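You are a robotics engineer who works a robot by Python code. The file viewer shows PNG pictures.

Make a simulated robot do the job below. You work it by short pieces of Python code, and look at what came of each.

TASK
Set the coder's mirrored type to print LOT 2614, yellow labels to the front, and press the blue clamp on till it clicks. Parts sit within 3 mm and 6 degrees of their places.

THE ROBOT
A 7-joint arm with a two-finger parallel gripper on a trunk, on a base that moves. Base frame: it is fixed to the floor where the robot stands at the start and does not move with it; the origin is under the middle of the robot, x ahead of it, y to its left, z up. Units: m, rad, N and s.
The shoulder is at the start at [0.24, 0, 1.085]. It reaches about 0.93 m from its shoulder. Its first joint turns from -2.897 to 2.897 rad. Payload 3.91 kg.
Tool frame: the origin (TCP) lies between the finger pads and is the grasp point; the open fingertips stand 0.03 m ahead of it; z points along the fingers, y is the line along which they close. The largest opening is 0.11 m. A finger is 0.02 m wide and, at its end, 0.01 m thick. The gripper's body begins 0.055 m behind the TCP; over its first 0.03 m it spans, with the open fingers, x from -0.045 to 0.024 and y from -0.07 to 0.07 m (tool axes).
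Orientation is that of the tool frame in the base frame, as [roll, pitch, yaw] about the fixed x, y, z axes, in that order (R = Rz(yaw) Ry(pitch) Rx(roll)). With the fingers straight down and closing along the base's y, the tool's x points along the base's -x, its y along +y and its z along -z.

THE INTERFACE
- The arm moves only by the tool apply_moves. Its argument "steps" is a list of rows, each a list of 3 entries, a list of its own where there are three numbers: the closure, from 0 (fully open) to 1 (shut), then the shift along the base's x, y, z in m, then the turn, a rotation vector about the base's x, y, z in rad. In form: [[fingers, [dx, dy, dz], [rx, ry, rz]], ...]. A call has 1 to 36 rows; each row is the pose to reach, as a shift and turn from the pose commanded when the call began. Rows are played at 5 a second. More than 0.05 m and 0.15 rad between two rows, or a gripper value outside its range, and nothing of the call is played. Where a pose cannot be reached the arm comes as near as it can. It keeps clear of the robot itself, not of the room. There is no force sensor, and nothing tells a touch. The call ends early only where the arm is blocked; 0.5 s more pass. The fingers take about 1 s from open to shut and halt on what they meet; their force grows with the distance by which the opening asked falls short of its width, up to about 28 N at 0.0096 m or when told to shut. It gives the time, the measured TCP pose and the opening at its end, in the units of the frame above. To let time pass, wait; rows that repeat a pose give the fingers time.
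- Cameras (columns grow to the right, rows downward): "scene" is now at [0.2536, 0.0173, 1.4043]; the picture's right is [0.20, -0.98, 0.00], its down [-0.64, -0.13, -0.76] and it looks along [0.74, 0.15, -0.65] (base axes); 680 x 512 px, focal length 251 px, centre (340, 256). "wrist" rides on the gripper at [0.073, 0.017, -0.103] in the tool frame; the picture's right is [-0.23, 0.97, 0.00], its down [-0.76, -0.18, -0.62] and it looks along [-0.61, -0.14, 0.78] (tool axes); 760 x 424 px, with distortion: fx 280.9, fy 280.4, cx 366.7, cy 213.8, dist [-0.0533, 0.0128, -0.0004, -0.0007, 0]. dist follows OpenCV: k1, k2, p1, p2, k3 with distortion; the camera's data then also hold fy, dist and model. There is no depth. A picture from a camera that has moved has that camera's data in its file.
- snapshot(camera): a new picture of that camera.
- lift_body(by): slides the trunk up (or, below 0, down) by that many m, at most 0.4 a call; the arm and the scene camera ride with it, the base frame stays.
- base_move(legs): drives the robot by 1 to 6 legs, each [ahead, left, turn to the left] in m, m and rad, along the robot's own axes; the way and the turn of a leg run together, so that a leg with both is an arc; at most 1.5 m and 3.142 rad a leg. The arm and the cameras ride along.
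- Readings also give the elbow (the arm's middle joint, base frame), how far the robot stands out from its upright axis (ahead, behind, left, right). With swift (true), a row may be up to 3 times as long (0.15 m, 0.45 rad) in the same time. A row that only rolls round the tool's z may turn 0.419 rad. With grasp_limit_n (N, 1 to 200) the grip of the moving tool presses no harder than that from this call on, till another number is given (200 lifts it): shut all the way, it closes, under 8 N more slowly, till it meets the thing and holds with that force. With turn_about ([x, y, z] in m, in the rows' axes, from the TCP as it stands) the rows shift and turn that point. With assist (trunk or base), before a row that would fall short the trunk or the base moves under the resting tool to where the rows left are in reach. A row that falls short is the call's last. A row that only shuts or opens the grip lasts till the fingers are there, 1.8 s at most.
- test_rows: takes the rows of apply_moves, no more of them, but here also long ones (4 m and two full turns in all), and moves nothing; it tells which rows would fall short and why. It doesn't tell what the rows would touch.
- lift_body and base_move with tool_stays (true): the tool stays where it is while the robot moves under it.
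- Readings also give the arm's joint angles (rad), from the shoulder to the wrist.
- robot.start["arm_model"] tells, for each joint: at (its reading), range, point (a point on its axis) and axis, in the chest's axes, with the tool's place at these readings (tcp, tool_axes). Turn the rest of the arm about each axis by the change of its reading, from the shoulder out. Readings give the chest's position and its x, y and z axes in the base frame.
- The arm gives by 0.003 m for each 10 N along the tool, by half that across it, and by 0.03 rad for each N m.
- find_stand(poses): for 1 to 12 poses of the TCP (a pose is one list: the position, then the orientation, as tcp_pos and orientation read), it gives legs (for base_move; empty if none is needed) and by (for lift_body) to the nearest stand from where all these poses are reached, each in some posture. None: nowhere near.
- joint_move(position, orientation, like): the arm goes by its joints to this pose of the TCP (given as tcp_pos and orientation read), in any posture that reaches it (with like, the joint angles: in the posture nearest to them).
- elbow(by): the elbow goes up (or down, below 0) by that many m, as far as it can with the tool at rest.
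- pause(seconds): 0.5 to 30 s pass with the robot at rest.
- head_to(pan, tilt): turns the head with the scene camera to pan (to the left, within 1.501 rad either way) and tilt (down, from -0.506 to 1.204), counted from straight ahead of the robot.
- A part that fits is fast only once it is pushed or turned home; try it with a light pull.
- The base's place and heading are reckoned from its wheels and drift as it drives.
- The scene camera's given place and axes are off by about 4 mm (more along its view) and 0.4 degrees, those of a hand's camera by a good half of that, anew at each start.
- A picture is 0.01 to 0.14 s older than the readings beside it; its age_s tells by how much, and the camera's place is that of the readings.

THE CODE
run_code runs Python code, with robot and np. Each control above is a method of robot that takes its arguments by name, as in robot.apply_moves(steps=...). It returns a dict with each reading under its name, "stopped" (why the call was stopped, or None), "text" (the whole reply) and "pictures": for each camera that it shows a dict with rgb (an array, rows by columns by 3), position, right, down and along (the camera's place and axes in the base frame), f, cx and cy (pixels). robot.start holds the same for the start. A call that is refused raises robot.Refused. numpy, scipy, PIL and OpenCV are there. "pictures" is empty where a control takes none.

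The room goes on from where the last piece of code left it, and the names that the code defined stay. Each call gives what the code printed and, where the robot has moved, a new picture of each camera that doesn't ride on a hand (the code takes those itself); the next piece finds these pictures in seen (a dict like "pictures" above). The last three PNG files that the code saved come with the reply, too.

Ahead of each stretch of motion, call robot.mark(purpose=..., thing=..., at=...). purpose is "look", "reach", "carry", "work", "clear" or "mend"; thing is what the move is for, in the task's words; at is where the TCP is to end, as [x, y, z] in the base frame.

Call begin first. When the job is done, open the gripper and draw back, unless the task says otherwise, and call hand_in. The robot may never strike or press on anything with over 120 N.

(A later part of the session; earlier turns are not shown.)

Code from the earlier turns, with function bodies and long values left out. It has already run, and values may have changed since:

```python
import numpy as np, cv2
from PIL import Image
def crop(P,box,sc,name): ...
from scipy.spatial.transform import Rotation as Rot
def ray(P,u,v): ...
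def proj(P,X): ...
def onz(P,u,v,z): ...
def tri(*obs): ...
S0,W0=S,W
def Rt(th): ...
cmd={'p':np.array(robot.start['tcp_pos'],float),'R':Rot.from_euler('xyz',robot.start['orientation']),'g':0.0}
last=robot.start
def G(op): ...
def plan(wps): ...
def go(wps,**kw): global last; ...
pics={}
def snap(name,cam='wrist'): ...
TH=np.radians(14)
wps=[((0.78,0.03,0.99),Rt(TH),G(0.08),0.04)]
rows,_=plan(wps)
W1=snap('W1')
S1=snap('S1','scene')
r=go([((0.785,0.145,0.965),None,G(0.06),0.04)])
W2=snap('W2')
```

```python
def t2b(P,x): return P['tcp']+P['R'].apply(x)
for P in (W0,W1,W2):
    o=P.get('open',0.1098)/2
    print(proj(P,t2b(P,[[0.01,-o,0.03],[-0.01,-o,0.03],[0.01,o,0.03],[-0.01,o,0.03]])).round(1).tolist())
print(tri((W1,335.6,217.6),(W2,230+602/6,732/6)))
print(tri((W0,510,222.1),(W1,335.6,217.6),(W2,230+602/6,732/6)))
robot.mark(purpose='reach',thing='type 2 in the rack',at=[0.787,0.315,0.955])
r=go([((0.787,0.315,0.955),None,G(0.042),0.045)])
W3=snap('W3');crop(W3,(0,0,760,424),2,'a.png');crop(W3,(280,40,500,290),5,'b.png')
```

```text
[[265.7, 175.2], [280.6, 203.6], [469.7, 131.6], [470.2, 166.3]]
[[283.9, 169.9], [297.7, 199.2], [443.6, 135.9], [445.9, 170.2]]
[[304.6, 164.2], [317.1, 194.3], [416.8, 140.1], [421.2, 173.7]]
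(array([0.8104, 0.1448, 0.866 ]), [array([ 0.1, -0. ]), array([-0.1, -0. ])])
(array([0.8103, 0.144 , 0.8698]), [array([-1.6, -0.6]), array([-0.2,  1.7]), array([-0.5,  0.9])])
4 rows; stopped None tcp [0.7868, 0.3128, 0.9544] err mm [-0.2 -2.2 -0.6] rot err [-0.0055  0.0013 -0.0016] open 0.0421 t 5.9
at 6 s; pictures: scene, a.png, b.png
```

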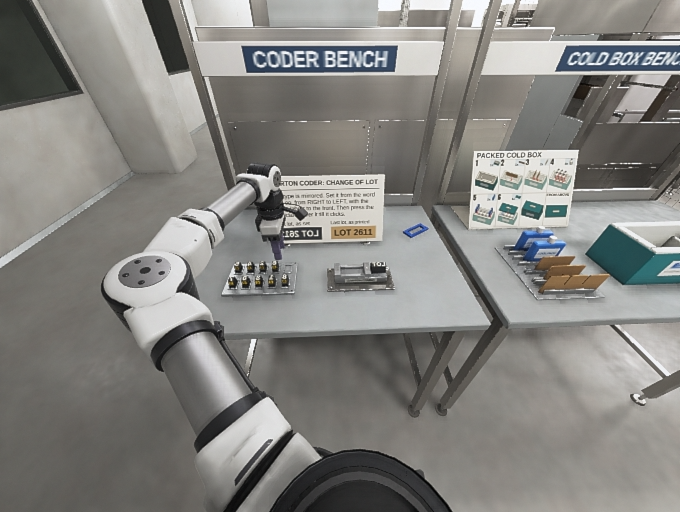

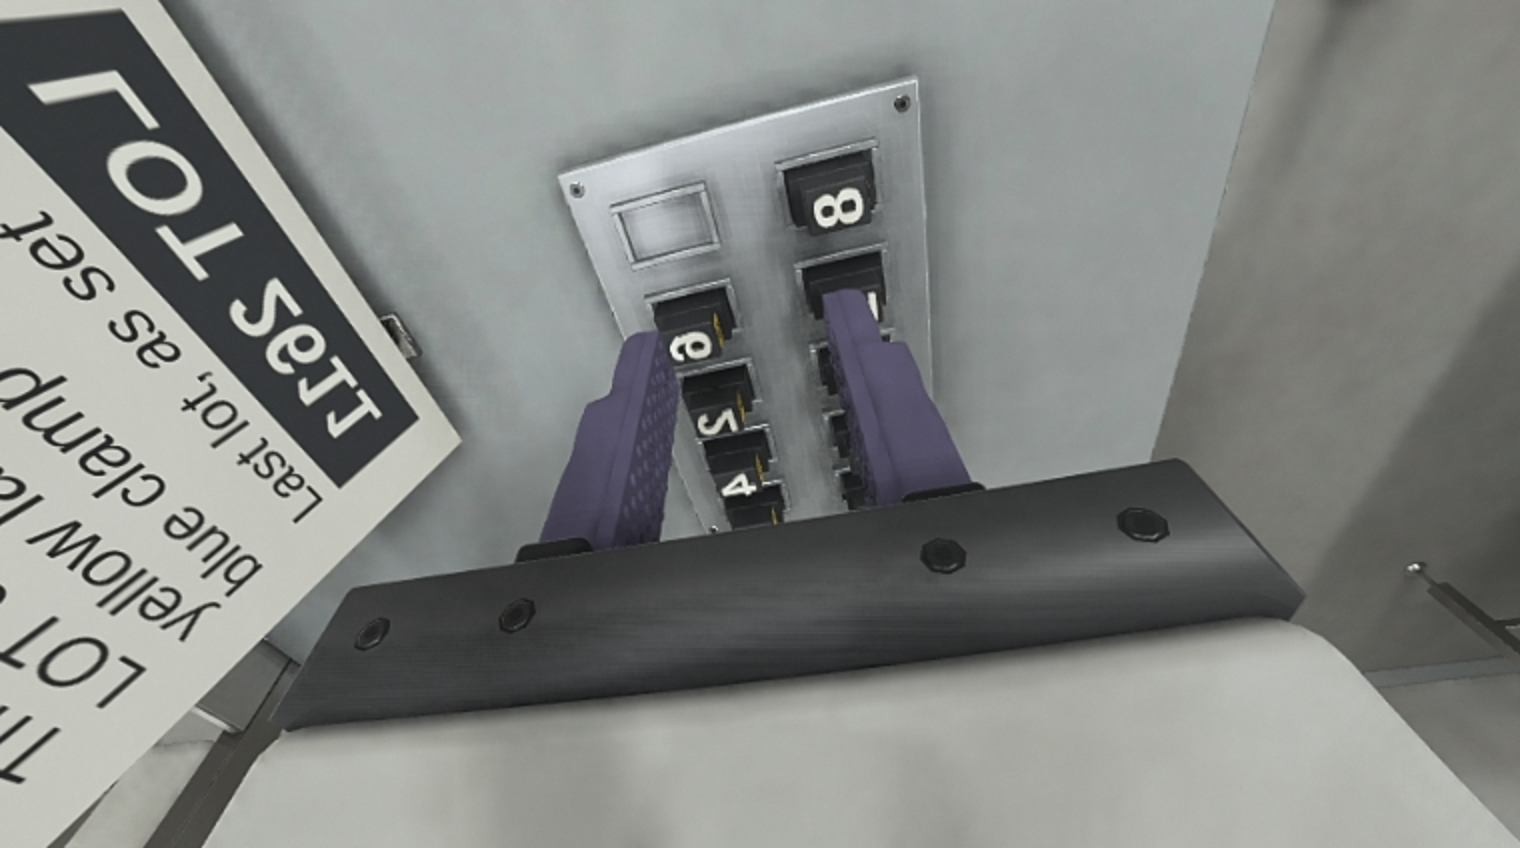

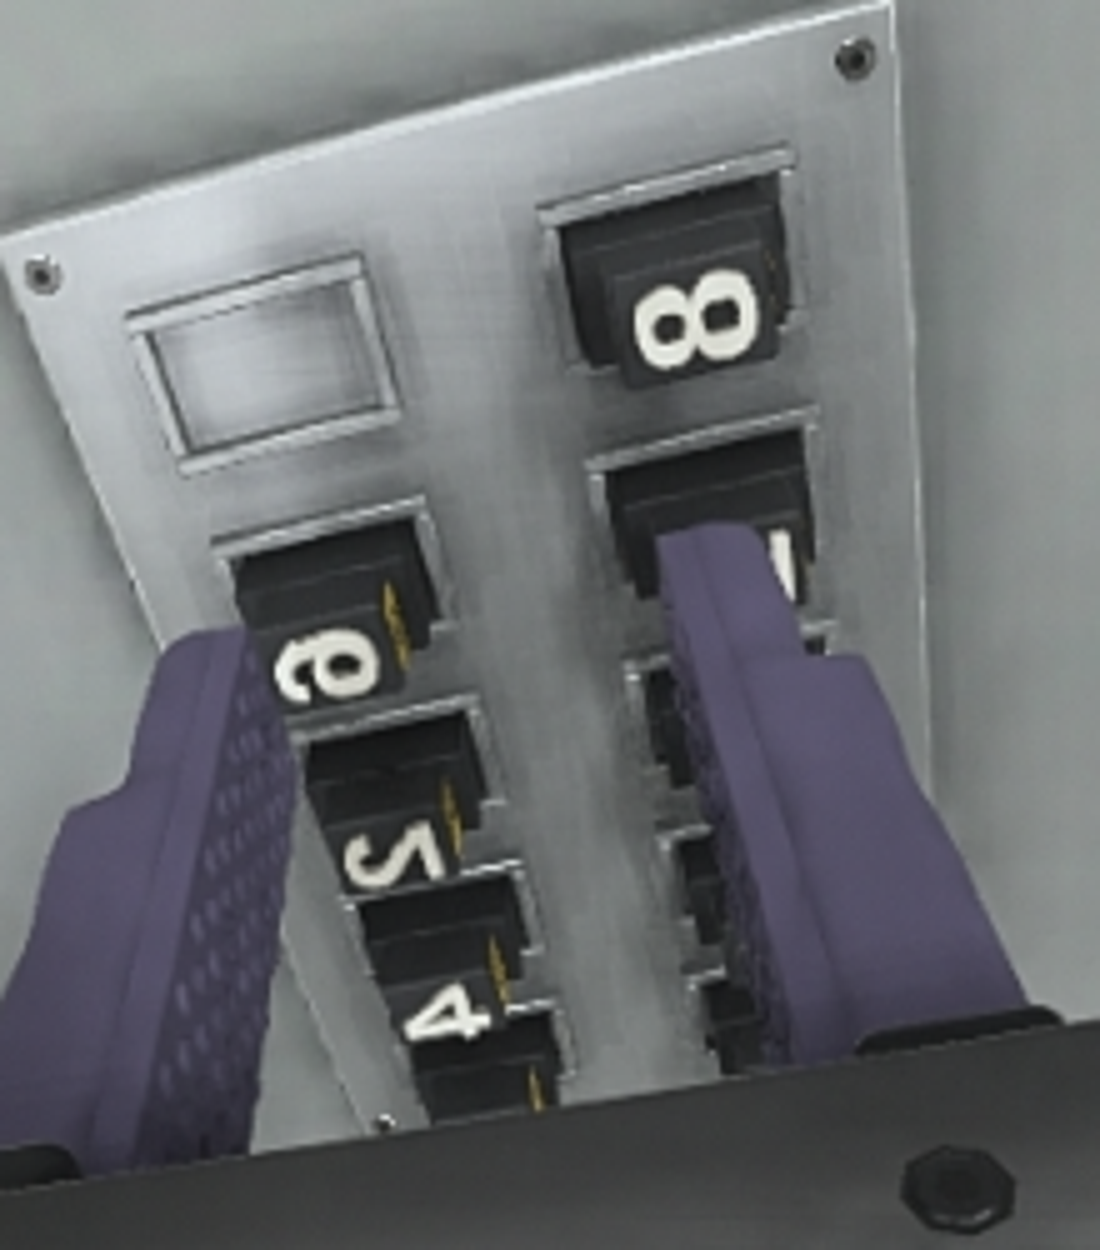

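```python
from PIL import ImageDraw
def patches(items,name,half=10,sc=12,cols=6):
    n=len(items);rows=(n+cols-1)//cols;s=2*half*sc
    out=Image.new('RGB',(cols*(s+4),rows*(s+4)),'red')
    for i,(lab,P,u,v) in enumerate(items):
        im=Image.fromarray(P['rgb']).transform((s,s),Image.EXTENT,(u-half,v-half,u+half,v+half),Image.BICUBIC)
        d=ImageDraw.Draw(im);c=s/2
        for a,b in ((-30,-6),(6,30)):
            d.line([(c+a,c),(c+b,c)],fill='red');d.line([(c,c+a),(c,c+b)],fill='red')
        d.text((3,3),f'{lab} {u:.1f},{v:.1f}',fill=(0,255,0))
        out.paste(im,((i%cols)*(s+4),(i//cols)*(s+4)))
    out.save(name)
obs=[('hR','W0',455.3,241),('hR','W1',303.2,137.6),('hL','W0',510,222.1),('hL','W1',335.6,217.6),('hL','W2',330.3,122),
('rFR','W0',589,148.7),('rFR','W2',420,220.5),('rFR','W3',450.8,51.8),('rBR','W3',288.4,94.8),('rBR','W0',590.7,207),
('d8','W0',618,169.3),('d8','W3',419,103.6),('d6','W3',349.5,172.2),('d6','W0',645,190.3),
('sgBL','W0',650.5,229.5),('sgBL','W3',231,220),('dkBL','W0',643,239),('dkBL','W3',209.5,209.5),('dkBR','W2',176,206),('dkBR','W1',217,260.5),
('orBL','W1',202,244),('orBL','W2',153,178.5),('orTL','W1',171.5,272),('orTL','W2',107,211)]
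patches([(a+b,pics[b],u,v) for a,b,u,v in obs],'a.png')
fo=[('L','W0',272,179.5),('R','W0',479.5,133.5),('L','W1',291,174),('R','W1',454.5,138.5),('L','W2',313.3,168.7),('R','W2',429.2,143.7),('L','W3',328.8,165.3),('R','W3',411.4,147.2),
('L2','W0',285,204),('R2','W0',479.5,166),('L2','W2',325,196),('R2','W2',431,172),
('s1','W0',186,317),('s2','W0',258.5,307.5),('s3','W0',471.5,277.8),('s4','W0',571.5,262.3)]
patches([(a+b,pics[b],u,v) for a,b,u,v in fo],'b.png')
```

```text
at 6 s; pictures: a.png, b.png
```

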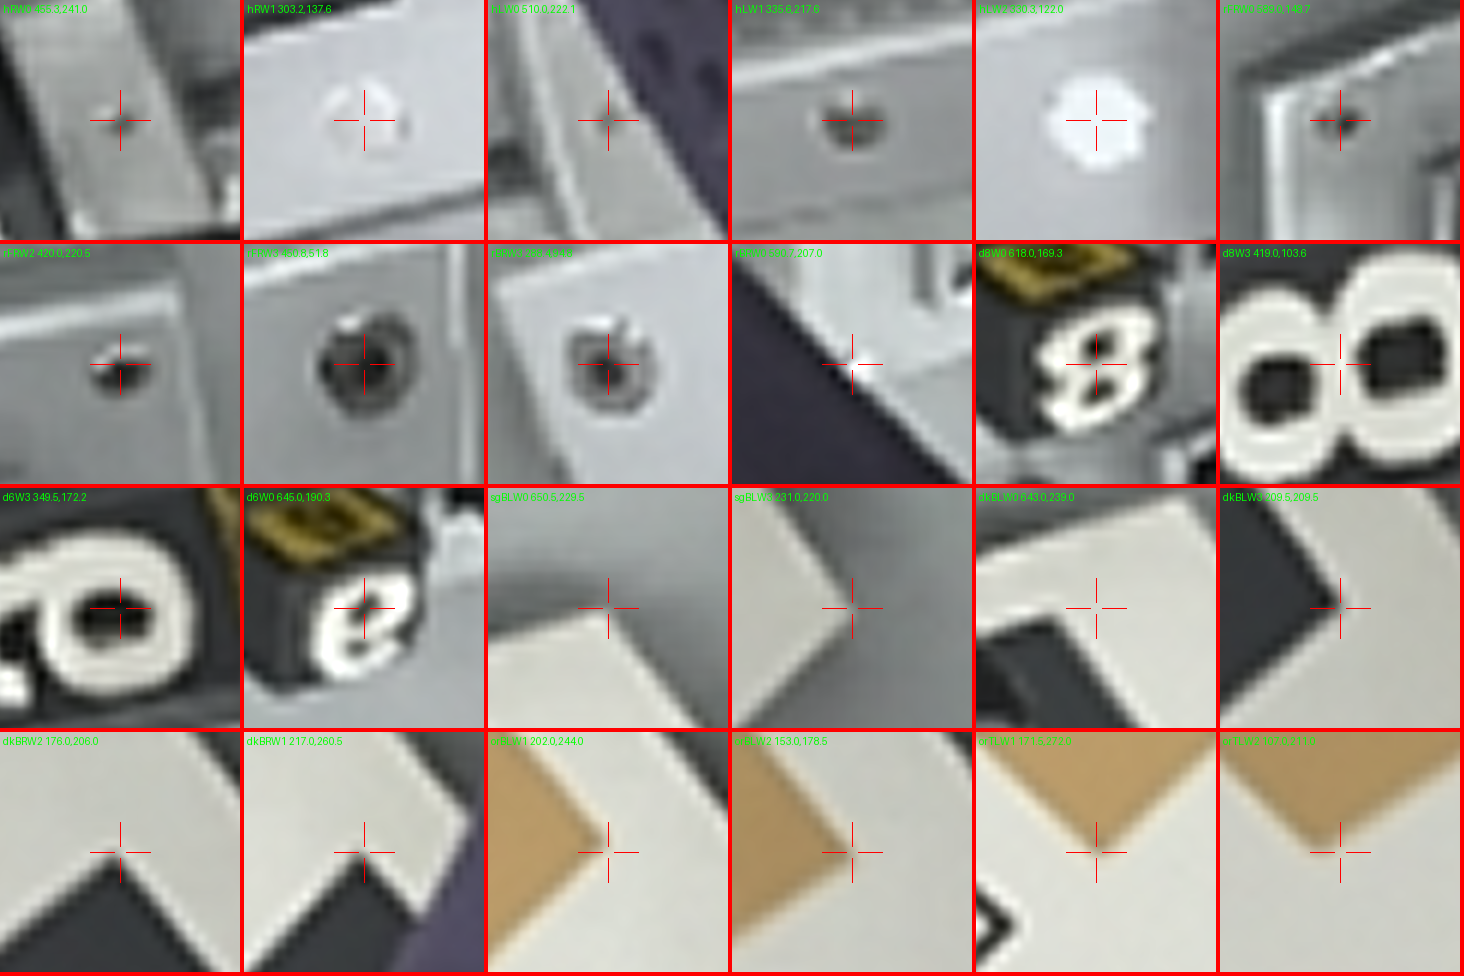

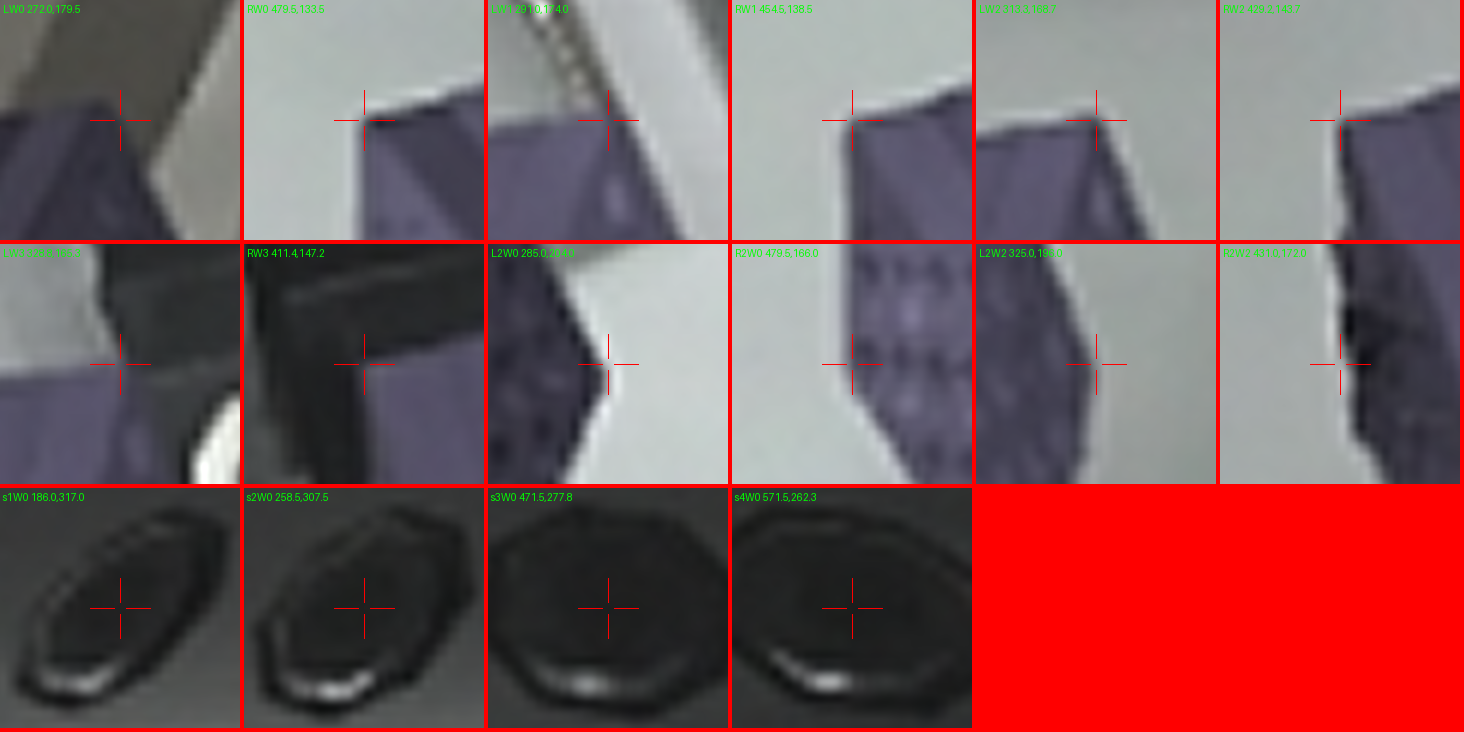

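```python
from scipy.optimize import least_squares
obs=[('hR','W0',455.3,241),('hR','W1',303.2,137.5),('hL','W0',510,222.1),('hL','W1',335.7,217.7),('hL','W2',330.4,122.1),
('rFR','W0',589,148.8),('rFR','W2',420,220.9),('rFR','W3',450.8,51.9),('rBR','W3',288.5,95.3),
('d8','W0',618,169.4),('d8','W3',419,104.3),('d6','W3',348.8,173.1),('d6','W0',644.9,190.5),
('sgBL','W0',650.5,229.6),('sgBL','W3',231,220),('dkBL','W0',639.8,239.7),('dkBL','W3',209.5,209.5),('dkBR','W2',176,206.2),('dkBR','W1',216.8,260.6),
('orBL','W1',201.9,243.7),('orBL','W2',152.9,178.5),('orTL','W1',171.5,272.2),('orTL','W2',105.3,211.3)]
fo=[(1,-1,'W0',271,177.8),(1,1,'W0',479.3,133.5),(1,-1,'W1',291.3,173.3),(1,1,'W1',454.1,138.7),(1,-1,'W2',313.5,168.4),(1,1,'W2',429.1,143.8),(1,-1,'W3',329,165.3),(1,1,'W3',411.4,147.3),
(-1,-1,'W0',284.9,205),(-1,1,'W0',479.2,168.5),(-1,-1,'W2',324.8,196.5)]
W0['open']=0.1098
def adj(P,m,e=np.zeros(6)):
    R=P['R'];dR=Rot.from_rotvec(R.apply(m[3:6])+e[3:])
    Q=dict(P);Q['position']=P['position']+R.apply(m[:3])+e[:3]+np.cross(e[3:],P['position']-P['tcp'])
    for k in('right','down','along'):Q[k]=dR.apply(P[k])
    return Q
def BA(obs,fo,verbose=True):
    names=sorted({o[0] for o in obs if sum(q[0]==o[0] for q in obs)>1});views=sorted({o[1] for o in obs}|{f[2] for f in fo})
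    X0=[tri(*[(pics[o[1]],o[2],o[3]) for o in obs if o[0]==n])[0] for n in names]
    nv=len(views)
    def unpack(x): return x[:6],x[6:9],x[9:9+7*nv].reshape(nv,7),x[9+7*nv:].reshape(-1,3)
    def f(x,show=False):
        m,fg,E,X=unpack(x);res=[]
        Q={v:adj(pics[v],m,E[i,:6]) for i,v in enumerate(views)}
        for n,v,a,b in obs:
            if n in names:
                d=proj(Q[v],X[names.index(n)])[0]-[a,b];res+=list(d/0.35)
                if show:print(n,v,d.round(2),end='; ')
        for sx,sy,v,a,b in fo:
            P=pics[v];d=proj(adj(P,m),t2b(P,[sx*fg[0],sy*(P['open']/2+fg[1]+E[views.index(v),6]),fg[2]]))[0]-[a,b];res+=list(d/0.5)
            if show:print(sx,sy,v,d.round(2),end='; ')
        res+=list(m[:3]/0.0025)+list(m[3:]/0.004)+list((fg-[0.01,0,0.03])/[0.001,0.0007,0.001])
        res+=list((E/[3e-4,3e-4,3e-4,1e-3,1e-3,1e-3,3e-4]).ravel())
        return np.array(res)
    x0=np.r_[np.zeros(6),0.01,0,0.03,np.zeros(7*nv),np.ravel(X0)]
    s=least_squares(f,x0,x_scale=1e-3,loss='soft_l1',f_scale=2);m,fg,E,X=unpack(s.x)
    sd=np.sqrt(np.diag(np.linalg.inv(s.jac.T@s.jac)))
    if verbose:
        f(s.x,True);print('\ncost',s.cost,'m',m*1e3,'sd',sd[:6]*1e3,'fg',fg*1e3);print(dict(zip(views,(E*1e3).round(2).tolist())))
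        for n,x in zip(names,X):print(n,x)
    return m,fg,dict(zip(views,E)),dict(zip(names,X))
M,FG,EV,PT=BA(obs,fo)
for v in ('W0','W1','W2','W3'):
    P=pics[v];print(P['R'].inv().apply(P['position']-P['tcp']),P['R'].inv().apply(P['along']),P['R'].inv().apply(P['right']))
```

```text
hR W0 [0.19 0.06]; hR W1 [ 0.03 -0.1 ]; hL W0 [-0.06  0.08]; hL W1 [ 0.02 -0.09]; hL W2 [0.02 0.08]; rFR W0 [-0.05 -0.03]; rFR W2 [-0.75 -0.04]; rFR W3 [0.37 0.05]; d8 W0 [ 0.05 -0.02]; d8 W3 [-0.02 -0.03]; d6 W3 [-0.1  -0.21]; d6 W0 [ 0.34 -0.09]; sgBL W0 [-0.37  0.12]; sgBL W3 [0.12 0.24]; dkBL W0 [-0.08  0.04]; dkBL W3 [0.03 0.05]; dkBR W2 [-0.  0.]; dkBR W1 [ 0. -0.]; orBL W1 [ 0.06 -0.05]; orBL W2 [-0.05  0.03]; orTL W1 [-0.13  0.13]; orTL W2 [ 0.09 -0.1 ]; 1 -1 W0 [2.35 1.12]; 1 1 W0 [0.94 1.56]; 1 -1 W1 [0.27 0.45]; 1 1 W1 [0.14 0.64]; 1 -1 W2 [-0.89 -0.4 ]; 1 1 W2 [-2.06 -0.19]; 1 -1 W3 [-0.85 -3.15]; 1 1 W3 [-1.07 -2.63]; -1 -1 W0 [2.19 0.71]; -1 1 W0 [ 0.73 -0.67]; -1 -1 W2 [-0.78 -0.11]; 
cost 59.41980096136485 m [ 2.4523 -4.0741  0.6917  0.0306 -1.428   1.9227] sd [0.7307 0.3765 1.2429 1.7536 2.5231 1.8586] fg [ 9.5377  0.7053 29.8936]
{'W0': [0.04, 0.03, 0.05, 0.03, -0.2, -0.3, 0.05], 'W1': [0.0, -0.11, -0.01, -0.08, -0.12, -0.08, 0.09], 'W2': [0.32, 0.09, -0.11, -0.03, -0.36, -0.48, -0.11], 'W3': [-0.39, -0.01, 0.07, 0.06, 0.44, 0.21, 0.09]}
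d6 [0.8033 0.3526 0.8597]
d8 [0.7531 0.2976 0.859 ]
dkBL [0.9418 0.4045 0.8426]
dkBR [0.9818 0.2393 0.8442]
hL [0.8153 0.1439 0.8652]
hR [0.8389 0.0552 0.864 ]
orBL [0.9883 0.2046 0.8471]
orTL [1.0096 0.2126 0.8871]
rFR [0.7284 0.2687 0.8282]
sgBL [0.9307 0.4267 0.8322]
[ 0.0741  0.0175 -0.1036] [-0.6052 -0.1432  0.7831] [-0.2289  0.9734  0.0012]
[ 0.0734  0.018  -0.1026] [-0.6075 -0.1412  0.7817] [-0.227   0.9739 -0.0005]
[ 0.0727  0.0187 -0.1033] [-0.606  -0.1417  0.7828] [-0.2279  0.9737  0.    ]
[ 0.0718  0.0183 -0.1036] [-0.6074 -0.1414  0.7817] [-0.2264  0.974   0.0003]
at 6 s; pictures: none, as the robot has not moved
```

```python
r=robot.snapshot(camera='wrist');print({k:v for k,v in r.items() if k!='pictures'})
W3b=snap('W3b');print(W3['position'],W3b['position'],W3['along'],W3b['along'])
for v in ('W0','W1','W2','W3'):print(v,pics[v]['position'],pics[v]['tcp'],pics[v]['age_s'])
patches([(a+b,W3b,u,v) for a,b,u,v in obs if b=='W3']+[('f',W3b,u,v) for _,_,b,u,v in fo if b=='W3'],'a.png')
```

```text
{'stopped': None, 'text': 'taken', 'taken': ''}
[0.7864 0.2393 1.0584] [0.7864 0.2393 1.0584] [-0.0098  0.6193 -0.7851] [-0.0098  0.6193 -0.7851]
W0 [ 0.4807 -0.012   1.2096] [ 0.5548 -0.0293  1.106 ] 0.126
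W1 [ 0.781  -0.044   1.0937] [0.7806 0.0319 0.9914] 0.136
W2 [0.7846 0.0695 1.0687] [0.7852 0.1446 0.9654] 0.127
W3 [0.7864 0.2393 1.0584] [0.7868 0.3128 0.9544] 0.108
at 6 s; pictures: a.png
```

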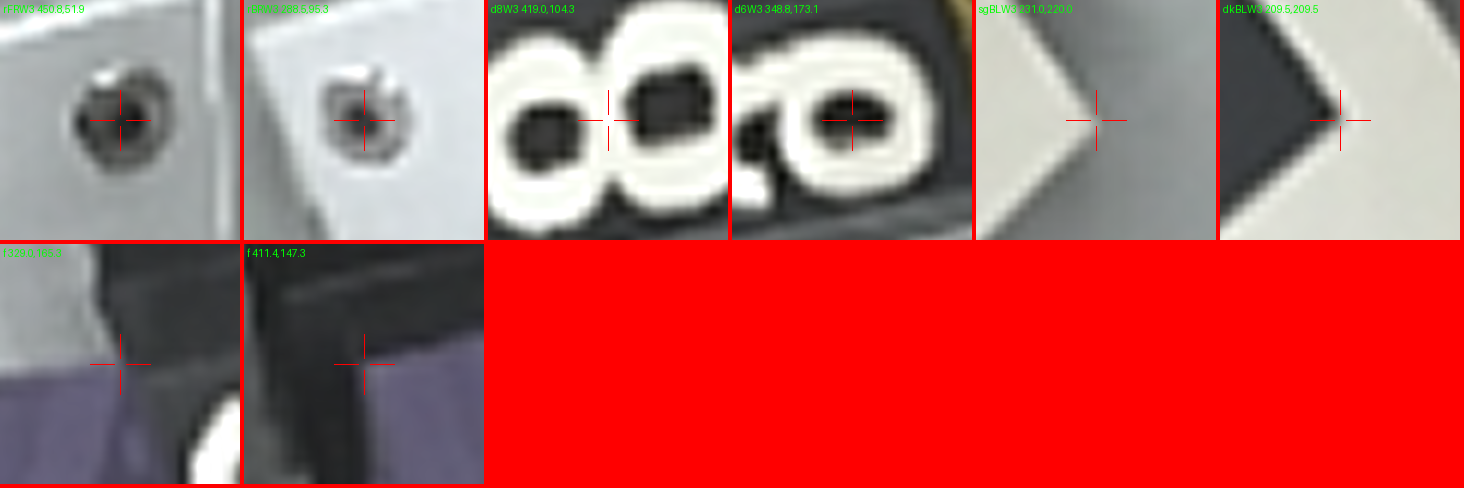

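```python
Cs=[pics[v] for v in ('W0','W1','W2','W3')]
Cp=np.array([0.073,0.0175,-0.1032])
CR=Rot.from_matrix([P['R'].inv().as_matrix()@np.c_[P['right'],P['down'],P['along']] for P in Cs]).mean()
def toolcam(m):
    R=(Rot.from_rotvec(m[3:6])*CR).as_matrix();Q={k:W0[k] for k in('f','fy','cx','cy','dist')}
    Q.update(position=Cp+m[:3],right=R[:,0],down=R[:,1],along=R[:,2]);return Q
def tcp_from_cam(P):
    R=Rot.from_matrix(np.c_[P['right'],P['down'],P['along']])*CR.inv();return P['position']-R.apply(Cp),R
def BA(obs,fo,verbose=True,sp=4e-4,sr=1e-3):
    names=sorted({o[0] for o in obs if sum(q[0]==o[0] for q in obs)>1});views=sorted({o[1] for o in obs}|{f[2] for f in fo})
    X0=[tri(*[(pics[o[1]],o[2],o[3]) for o in obs if o[0]==n])[0] for n in names]
    nv=len(views)
    def unpack(x): return x[:6],x[6:9],x[9:9+7*nv].reshape(nv,7),x[9+7*nv:].reshape(-1,3)
    def f(x,show=False):
        m,fg,E,X=unpack(x);res=[];T=toolcam(m)
        Q={v:adj(pics[v],m,E[i,:6]) for i,v in enumerate(views)}
        for n,v,a,b in obs:
            if n in names:
                d=proj(Q[v],X[names.index(n)])[0]-[a,b];res+=list(d/0.35)
                if show:print(n,v,d.round(2),end='; ')
        for sx,sy,v,a,b in fo:
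            P=pics[v];d=proj(T,[sx*fg[0],sy*(P['open']/2+fg[1]+E[views.index(v),6]),fg[2]])[0]-[a,b];res+=list(d/0.5)
            if show:print(sx,sy,v,d.round(2),end='; ')
        res+=list(m[:3]/0.0025)+list(m[3:]/0.004)+list((fg-[0.01,0,0.03])/[0.001,0.0007,0.001])
        res+=list((E/[sp,sp,sp,sr,sr,sr,3e-4]).ravel())
        return np.array(res)
    x0=np.r_[np.zeros(6),0.01,0,0.03,np.zeros(7*nv),np.ravel(X0)]
    s=least_squares(f,x0,x_scale=1e-3,loss='soft_l1',f_scale=2);m,fg,E,X=unpack(s.x)
    sd=np.sqrt(np.diag(np.linalg.inv(s.jac.T@s.jac)))
    if verbose:
        f(s.x,True);print('\ncost',s.cost,'m',m*1e3,'sd',sd[:6]*1e3,'fg',fg*1e3);print(dict(zip(views,(E*1e3).round(2).tolist())))
        for n,x in zip(names,X):print(n,x)
    return m,fg,dict(zip(views,E)),dict(zip(names,X))
M,FG,EV,PT=BA(obs,fo)
for v in ('W0','W1','W2','W3'):print(v,tcp_from_cam(pics[v])[0],pics[v]['tcp'])
def cam(v): return adj(pics[v],M,EV.get(v,np.zeros(7))[:6])
# ortho view in a bench frame
def frame(th,o): return np.array(o,float),np.array([np.cos(th),np.sin(th),0]),np.array([-np.sin(th),np.cos(th),0])
def ortho(Q,o,th,z,xr,yr,s=10,grid=10,gamma=1.0,marks=()):
    o,ex,ey=frame(th,[o[0],o[1],z])
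    H=int((xr[1]-xr[0])*s);Wd=int((yr[1]-yr[0])*s)
    jj,ii=np.meshgrid(np.arange(Wd)+.5,np.arange(H)+.5)
    x=(xr[1]-ii/s)/1e3;y=(yr[1]-jj/s)/1e3
    uv=proj(Q,(o+x[...,None]*ex+y[...,None]*ey).reshape(-1,3)).reshape(H,Wd,2).astype(np.float32)-0.5
    im=cv2.remap(Q['rgb'],uv[...,0],uv[...,1],cv2.INTER_CUBIC)
    im=Image.fromarray((255*(im/255.)**gamma).astype(np.uint8));d=ImageDraw.Draw(im)
    for a in range(int(np.ceil(xr[0]/grid))*grid,int(xr[1])+1,grid):
        d.text((2,(xr[1]-a)*s-5),str(a),fill=(255,0,0))
        for b in range(int(np.ceil(yr[0]/grid))*grid,int(yr[1])+1,grid):
            X,Y=(yr[1]-b)*s,(xr[1]-a)*s;d.line([(X-4,Y),(X+4,Y)],fill=(255,0,0));d.line([(X,Y-4),(X,Y+4)],fill=(255,0,0))
    for b in range(int(np.ceil(yr[0]/grid))*grid,int(yr[1])+1,grid): d.text(((yr[1]-b)*s-5,2),str(b),fill=(255,0,0))
    for (x0,x1,y0,y1) in marks: d.rectangle([((yr[1]-y1)*s,(xr[1]-x1)*s),((yr[1]-y0)*s,(xr[1]-x0)*s)],outline=(0,255,0))
    return im
def stack(ims,name,horiz=False):
    if horiz:
        out=Image.new('RGB',(sum(i.width+4 for i in ims),max(i.height for i in ims)));x=0
        for i in ims: out.paste(i,(x,0));x+=i.width+4
    else:
        out=Image.new('RGB',(max(i.width for i in ims),sum(i.height+4 for i in ims)));y=0
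        for i in ims: out.paste(i,(0,y));y+=i.height+4
    out.save(name)
HC=(PT['hL']+PT['hR'])/2;d=PT['hL']-PT['hR'];THH=np.arctan2(-d[0],d[1]);print(HC,np.degrees(THH),np.linalg.norm(d))
stack([ortho(cam(v),HC,THH,HC[2],(-32,32),(-65,65),s=10) for v in('W1','W2')],'a.png')
stack([ortho(cam(v),PT['d6'],THH,PT['d6'][2],(-85,25),(-60,100),s=7,gamma=0.6) for v in('W3','W0')],'b.png')
```

```text
hR W0 [0.1  0.03]; hR W1 [ 0.01 -0.05]; hL W0 [-0.11  0.09]; hL W1 [ 0.03 -0.1 ]; hL W2 [0.02 0.12]; rFR W0 [-0.07  0.02]; rFR W2 [-0.49 -0.07]; rFR W3 [0.3  0.08]; d8 W0 [ 0.06 -0.03]; d8 W3 [-0.02 -0.04]; d6 W3 [-0.11 -0.25]; d6 W0 [ 0.42 -0.11]; sgBL W0 [-0.27  0.09]; sgBL W3 [0.09 0.18]; dkBL W0 [-0.04  0.03]; dkBL W3 [0.02 0.03]; dkBR W2 [-0.01  0.01]; dkBR W1 [ 0.01 -0.01]; orBL W1 [ 0.07 -0.05]; orBL W2 [-0.05  0.04]; orTL W1 [-0.12  0.13]; orTL W2 [ 0.09 -0.09]; 1 -1 W0 [-0.33 -0.07]; 1 1 W0 [-0.11  0.06]; 1 -1 W1 [ 0.15 -0.11]; 1 1 W1 [ 0.1  -0.01]; 1 -1 W2 [-0.11  0.02]; 1 1 W2 [-0.1   0.11]; 1 -1 W3 [ 0.18 -0.29]; 1 1 W3 [0.16 0.24]; -1 -1 W0 [0.   0.24]; -1 1 W0 [-0.28 -1.24]; -1 -1 W2 [0.16 0.8 ]; 
cost 12.017475876269831 m [ 2.3896 -3.209   1.0854  1.8806 -0.5933  2.6671] sd [0.6945 0.365  1.2231 1.7664 2.5285 1.6489] fg [ 9.7016  0.755  29.8354]
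{'W0': [0.03, 0.07, 0.13, 0.24, -0.2, -0.07, -0.03], 'W1': [-0.0, -0.14, -0.01, -0.06, -0.1, -0.04, 0.03], 'W2': [0.44, 0.18, -0.15, -0.02, -0.28, -0.35, 0.04], 'W3': [-0.48, -0.11, 0.04, -0.02, 0.34, 0.09, 0.08]}
d6 [0.8029 0.3524 0.8589]
d8 [0.7526 0.2973 0.8584]
dkBL [0.9431 0.4058 0.8402]
dkBR [0.9819 0.2393 0.8437]
hL [0.815  0.1439 0.8644]
hR [0.8387 0.0552 0.8631]
orBL [0.9884 0.2046 0.8466]
orTL [1.0096 0.2125 0.8867]
rFR [0.728  0.2684 0.8277]
sgBL [0.9317 0.4279 0.8299]
W0 [ 0.5536 -0.0295  1.1063] [ 0.5548 -0.0293  1.106 ]
W1 [0.7801 0.0315 0.9908] [0.7806 0.0319 0.9914]
W2 [0.7839 0.1445 0.9655] [0.7852 0.1446 0.9654]
W3 [0.7856 0.3139 0.9549] [0.7868 0.3128 0.9544]
[0.8269 0.0995 0.8638] 14.937146636928157 0.09176650496779146
at 6 s; pictures: a.png, b.png
```

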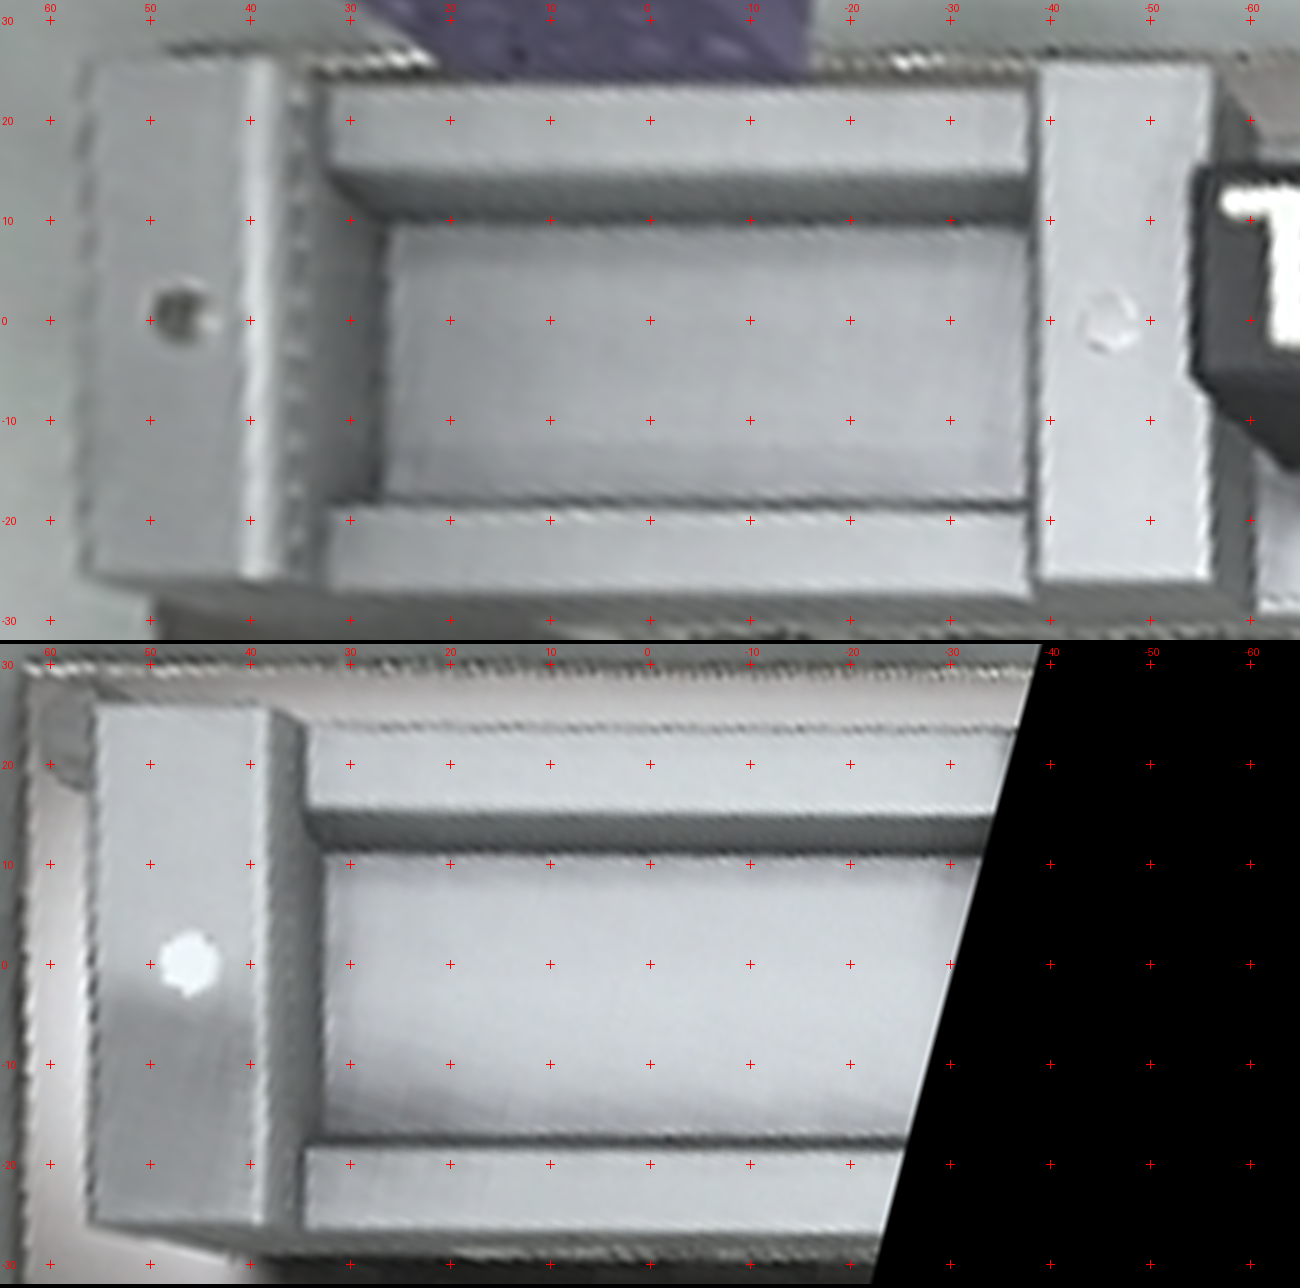

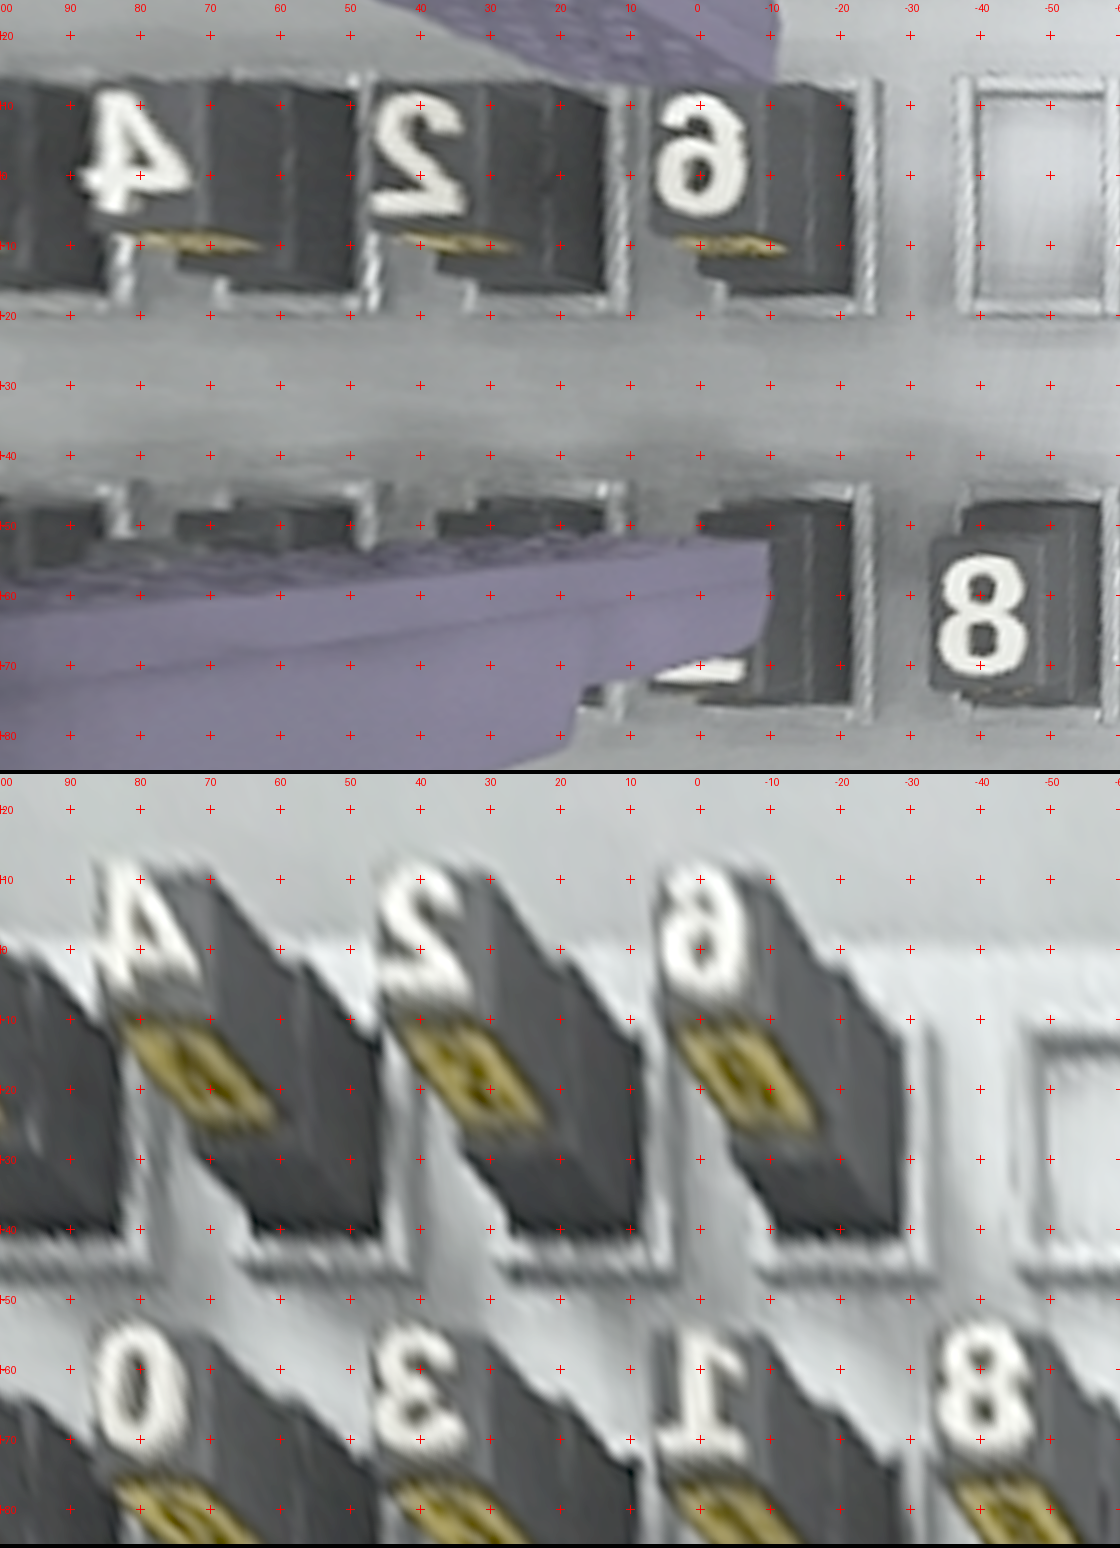

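```python
def box(o,th,x0,x1,y0,y1,z0,z1):
    o,ex,ey=frame(th,o)
    c=[o+ex*x/1e3+ey*y/1e3+np.array([0,0,z/1e3]) for z in(z0,z1) for x,y in((x0,y0),(x1,y0),(x1,y1),(x0,y1))]
    E=[(0,1),(1,2),(2,3),(3,0),(4,5),(5,6),(6,7),(7,4),(0,4),(1,5),(2,6),(3,7)]
    return [(c[a],c[b]) for a,b in E]
def overlay(Q,edges,bx,sc,gamma=1.0,col=(0,255,0)):
    im=Image.fromarray((255*(Q['rgb']/255.)**gamma).astype(np.uint8)).transform((int((bx[2]-bx[0])*sc),int((bx[3]-bx[1])*sc)),Image.EXTENT,bx,Image.BICUBIC);d=ImageDraw.Draw(im)
    for a,b in edges:
        uv=(proj(Q,np.linspace(a,b,6))-bx[:2])*sc;d.line([tuple(p) for p in uv],fill=col)
    return im
stack([overlay(cam('W3'),[],(380,60,450,130),10,0.5),overlay(cam('W3'),[],(315,132,385,202),10,0.5)],'a.png',True)
stack([overlay(cam('W0'),[],(585,135,665,205),14,0.5)],'b.png',True)
# channel corners
print('rail top back-left',tri((cam('W1'),210+538/5,1048/5),(cam('W2'),230+450/6,672/6)))
print('floor back-left',tri((cam('W1'),210+552/5,1020/5),(cam('W2'),230+480/6,650/6)))
print('block top front-left inner',tri((cam('W1'),210+737/5,1035/5),(cam('W2'),230+792/6,620/6)))
print('block top back-left inner',tri((cam('W1'),210+498/5,1080/5),(cam('W2'),230+390/6,722/6)))
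print('plate FL',tri((cam('W1'),210+897/5,1047/5),(cam('W2'),230+1055/6,762/6)))
```

```text
rail top back-left (array([0.8345, 0.1387, 0.8577]), [array([ 0.1, -0.1]), array([-0.2,  0. ])])
floor back-left (array([0.8329, 0.1396, 0.8465]), [array([ 0.3, -0.1]), array([-0.4,  0. ])])
block top front-left inner (array([0.792 , 0.1303, 0.8632]), [array([ 0.2, -0. ]), array([-0.2, -0. ])])
block top back-left inner (array([0.8421, 0.1432, 0.8629]), [array([ 0.7, -0.1]), array([-0.9,  0.1])])
plate FL (array([0.7543, 0.1612, 0.8267]), [array([0.5, 0.1]), array([-0.7, -0.1])])
at 6 s; pictures: a.png, b.png
```

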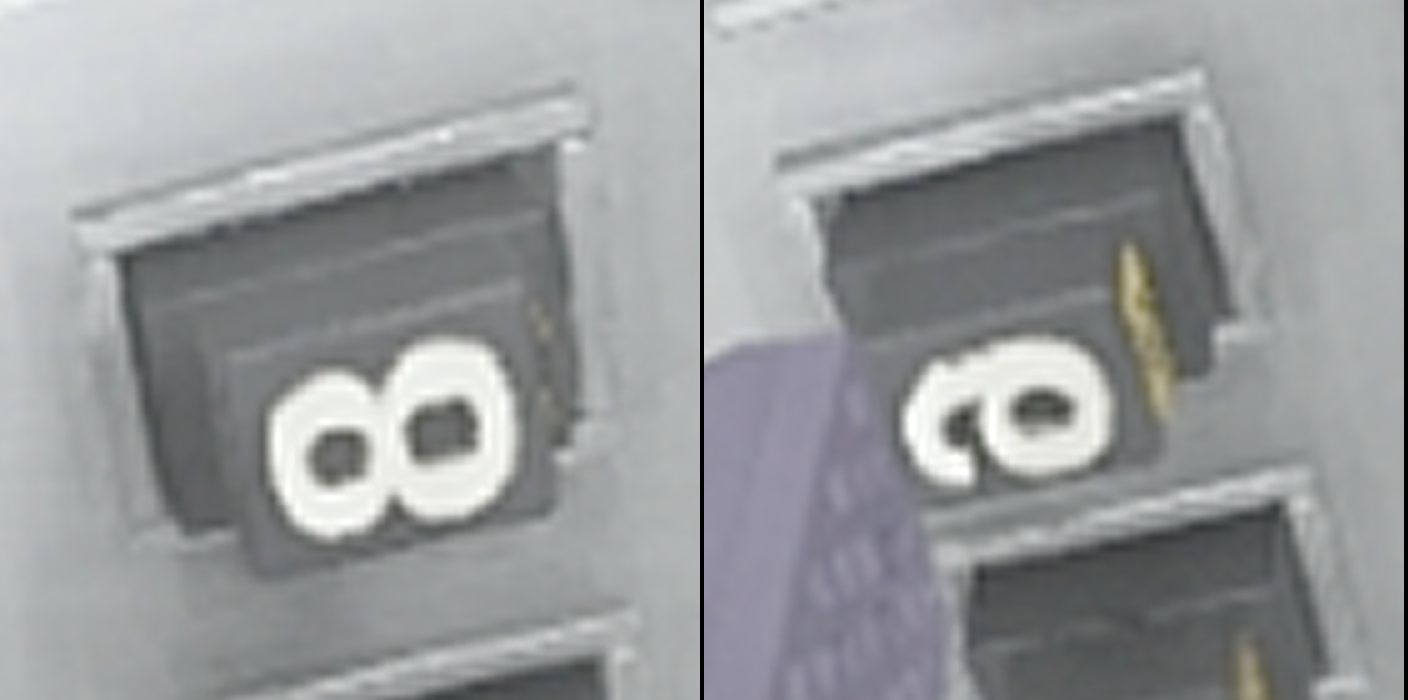

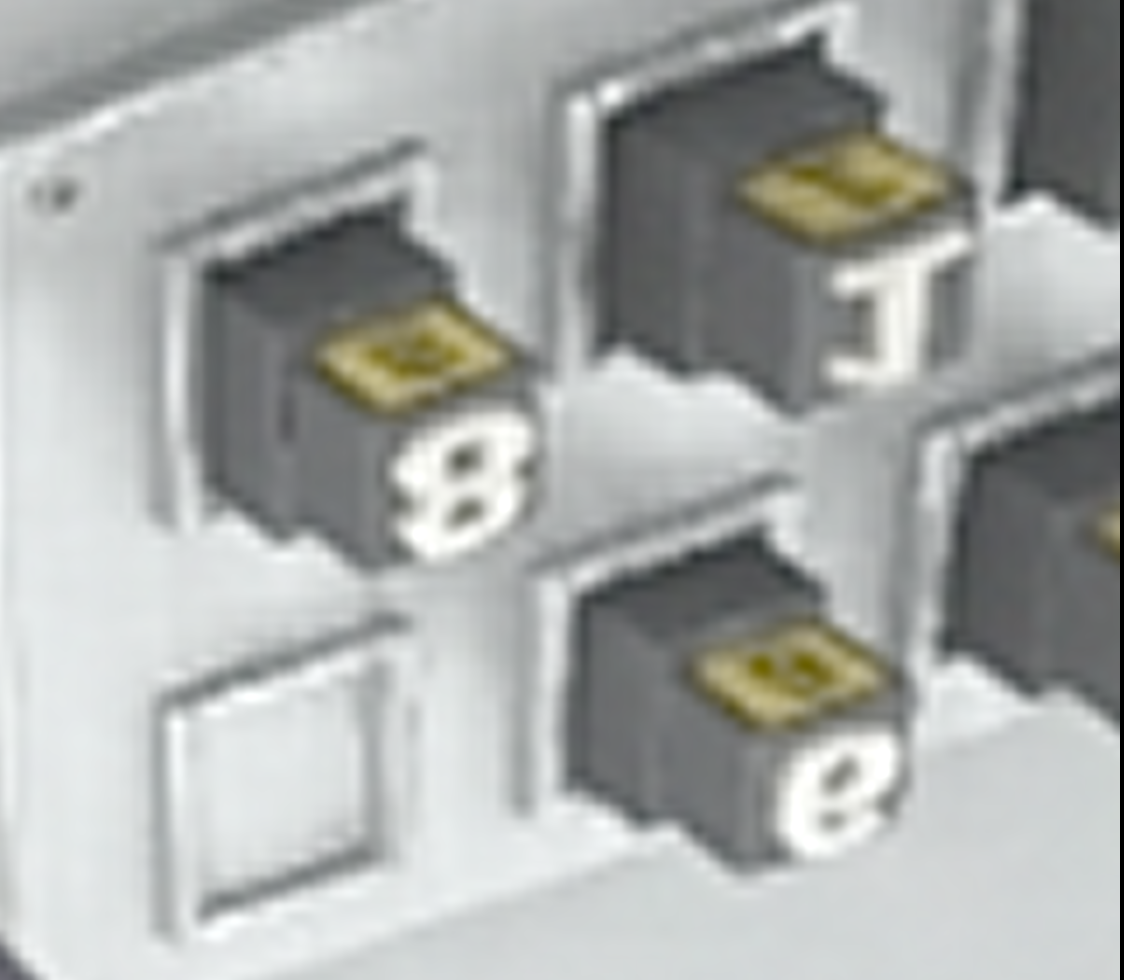

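```python
c3=lambda x,y:('W3',380+x/10,60+y/10);c0=lambda x,y:('W0',585+x/14,135+y/14)
D=[('h',1,-1,c3(222,357)),('h',-1,-1,c3(525,278)),('h',-1,1,c3(556,512)),('h',1,1,c3(255,580)),
('s',1,-1,c3(135,312)),('s',-1,-1,c3(564,205)),('s',1,1,c3(185,535)),('s',-1,1,c3(580,440)),
('h',-1,-1,c0(378,432)),('h',1,-1,c0(368,572)),('h',-1,1,c0(540,380)),('s',1,-1,c0(278,545)),('s',-1,1,c0(452,275)),('s',-1,-1,c0(283,332))]
def f(x):
    o,ex,ey=frame(x[2],[x[0],x[1],0]);res=[]
    for k,sx,sy,(v,a,b) in D:
        hx,hy,z=x[3:6] if k=='h' else x[6:9]
        res+=list(proj(cam(v),o+ex*sx*hx+ey*sy*hy+[0,0,z])[0]-[a,b])
    return res
s=least_squares(f,[0.7526,0.2973,THH,0.011,0.008,0.859,0.016,0.009,0.843],x_scale=1e-3);print(s.x,np.degrees(s.x[2]),np.round(s.fun,1))
T8=s.x
_,EX,EY=frame(THH,[0,0,0])
def typ(c,th=THH,zt=None):
    o=[c[0],c[1],T8[5] if zt is None else zt];h=(T8[5]-T8[8])*1e3
    return box(o,th,-T8[3]*1e3,T8[3]*1e3,-T8[4]*1e3,T8[4]*1e3,-h,0)+box(o,th,-T8[6]*1e3,T8[6]*1e3,-T8[7]*1e3,T8[7]*1e3,-32,-h)
p8=np.array([T8[0],T8[1],T8[5]])
RK={'6':p8+0.065*EX+0.04*EY,'2':p8+0.065*EX+0.08*EY,'4':p8+0.065*EX+0.12*EY,'1':p8+0.04*EY}
print(RK)
overlay(cam('W3'),sum([typ(p) for p in [p8]+list(RK.values())],[]),(300,55,460,275),6,0.6).save('a.png')
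H0=[HC[0],HC[1],0.847]
def holder(H0=H0,th=THH): return box(H0,th,-26,26,38,56,0,16)+box(H0,th,-26,26,-56,-38,0,16)+box(H0,th,17,26,-38,38,0,10)+box(H0,th,-26,-17,-38,38,0,10)
stack([overlay(cam('W1'),holder(),(260,100,380,240),6),overlay(cam('W2'),holder(),(235,0,385,150),5.6)],'b.png',True)
```

```text
[0.7525 0.2968 0.2578 0.0105 0.008  0.8579 0.0152 0.0084 0.844 ] 14.771824788912323 [ 0.1 -0.2  0.3  0.2 -0.3 -0.3  0.6 -0.2  0.3 -0.  -0.7  0.2 -0.5  0.   0.1 -0.1 -0.3 -0.1  0.2  0.9  0.2 -0.9  0.2  0.6  0.2 -0.6 -0.1  0.1]
{'6': array([0.805 , 0.3522, 0.8579]), '2': array([0.7947, 0.3909, 0.8579]), '4': array([0.7844, 0.4295, 0.8579]), '1': array([0.7422, 0.3355, 0.8579])}
at 6 s; pictures: a.png, b.png
```

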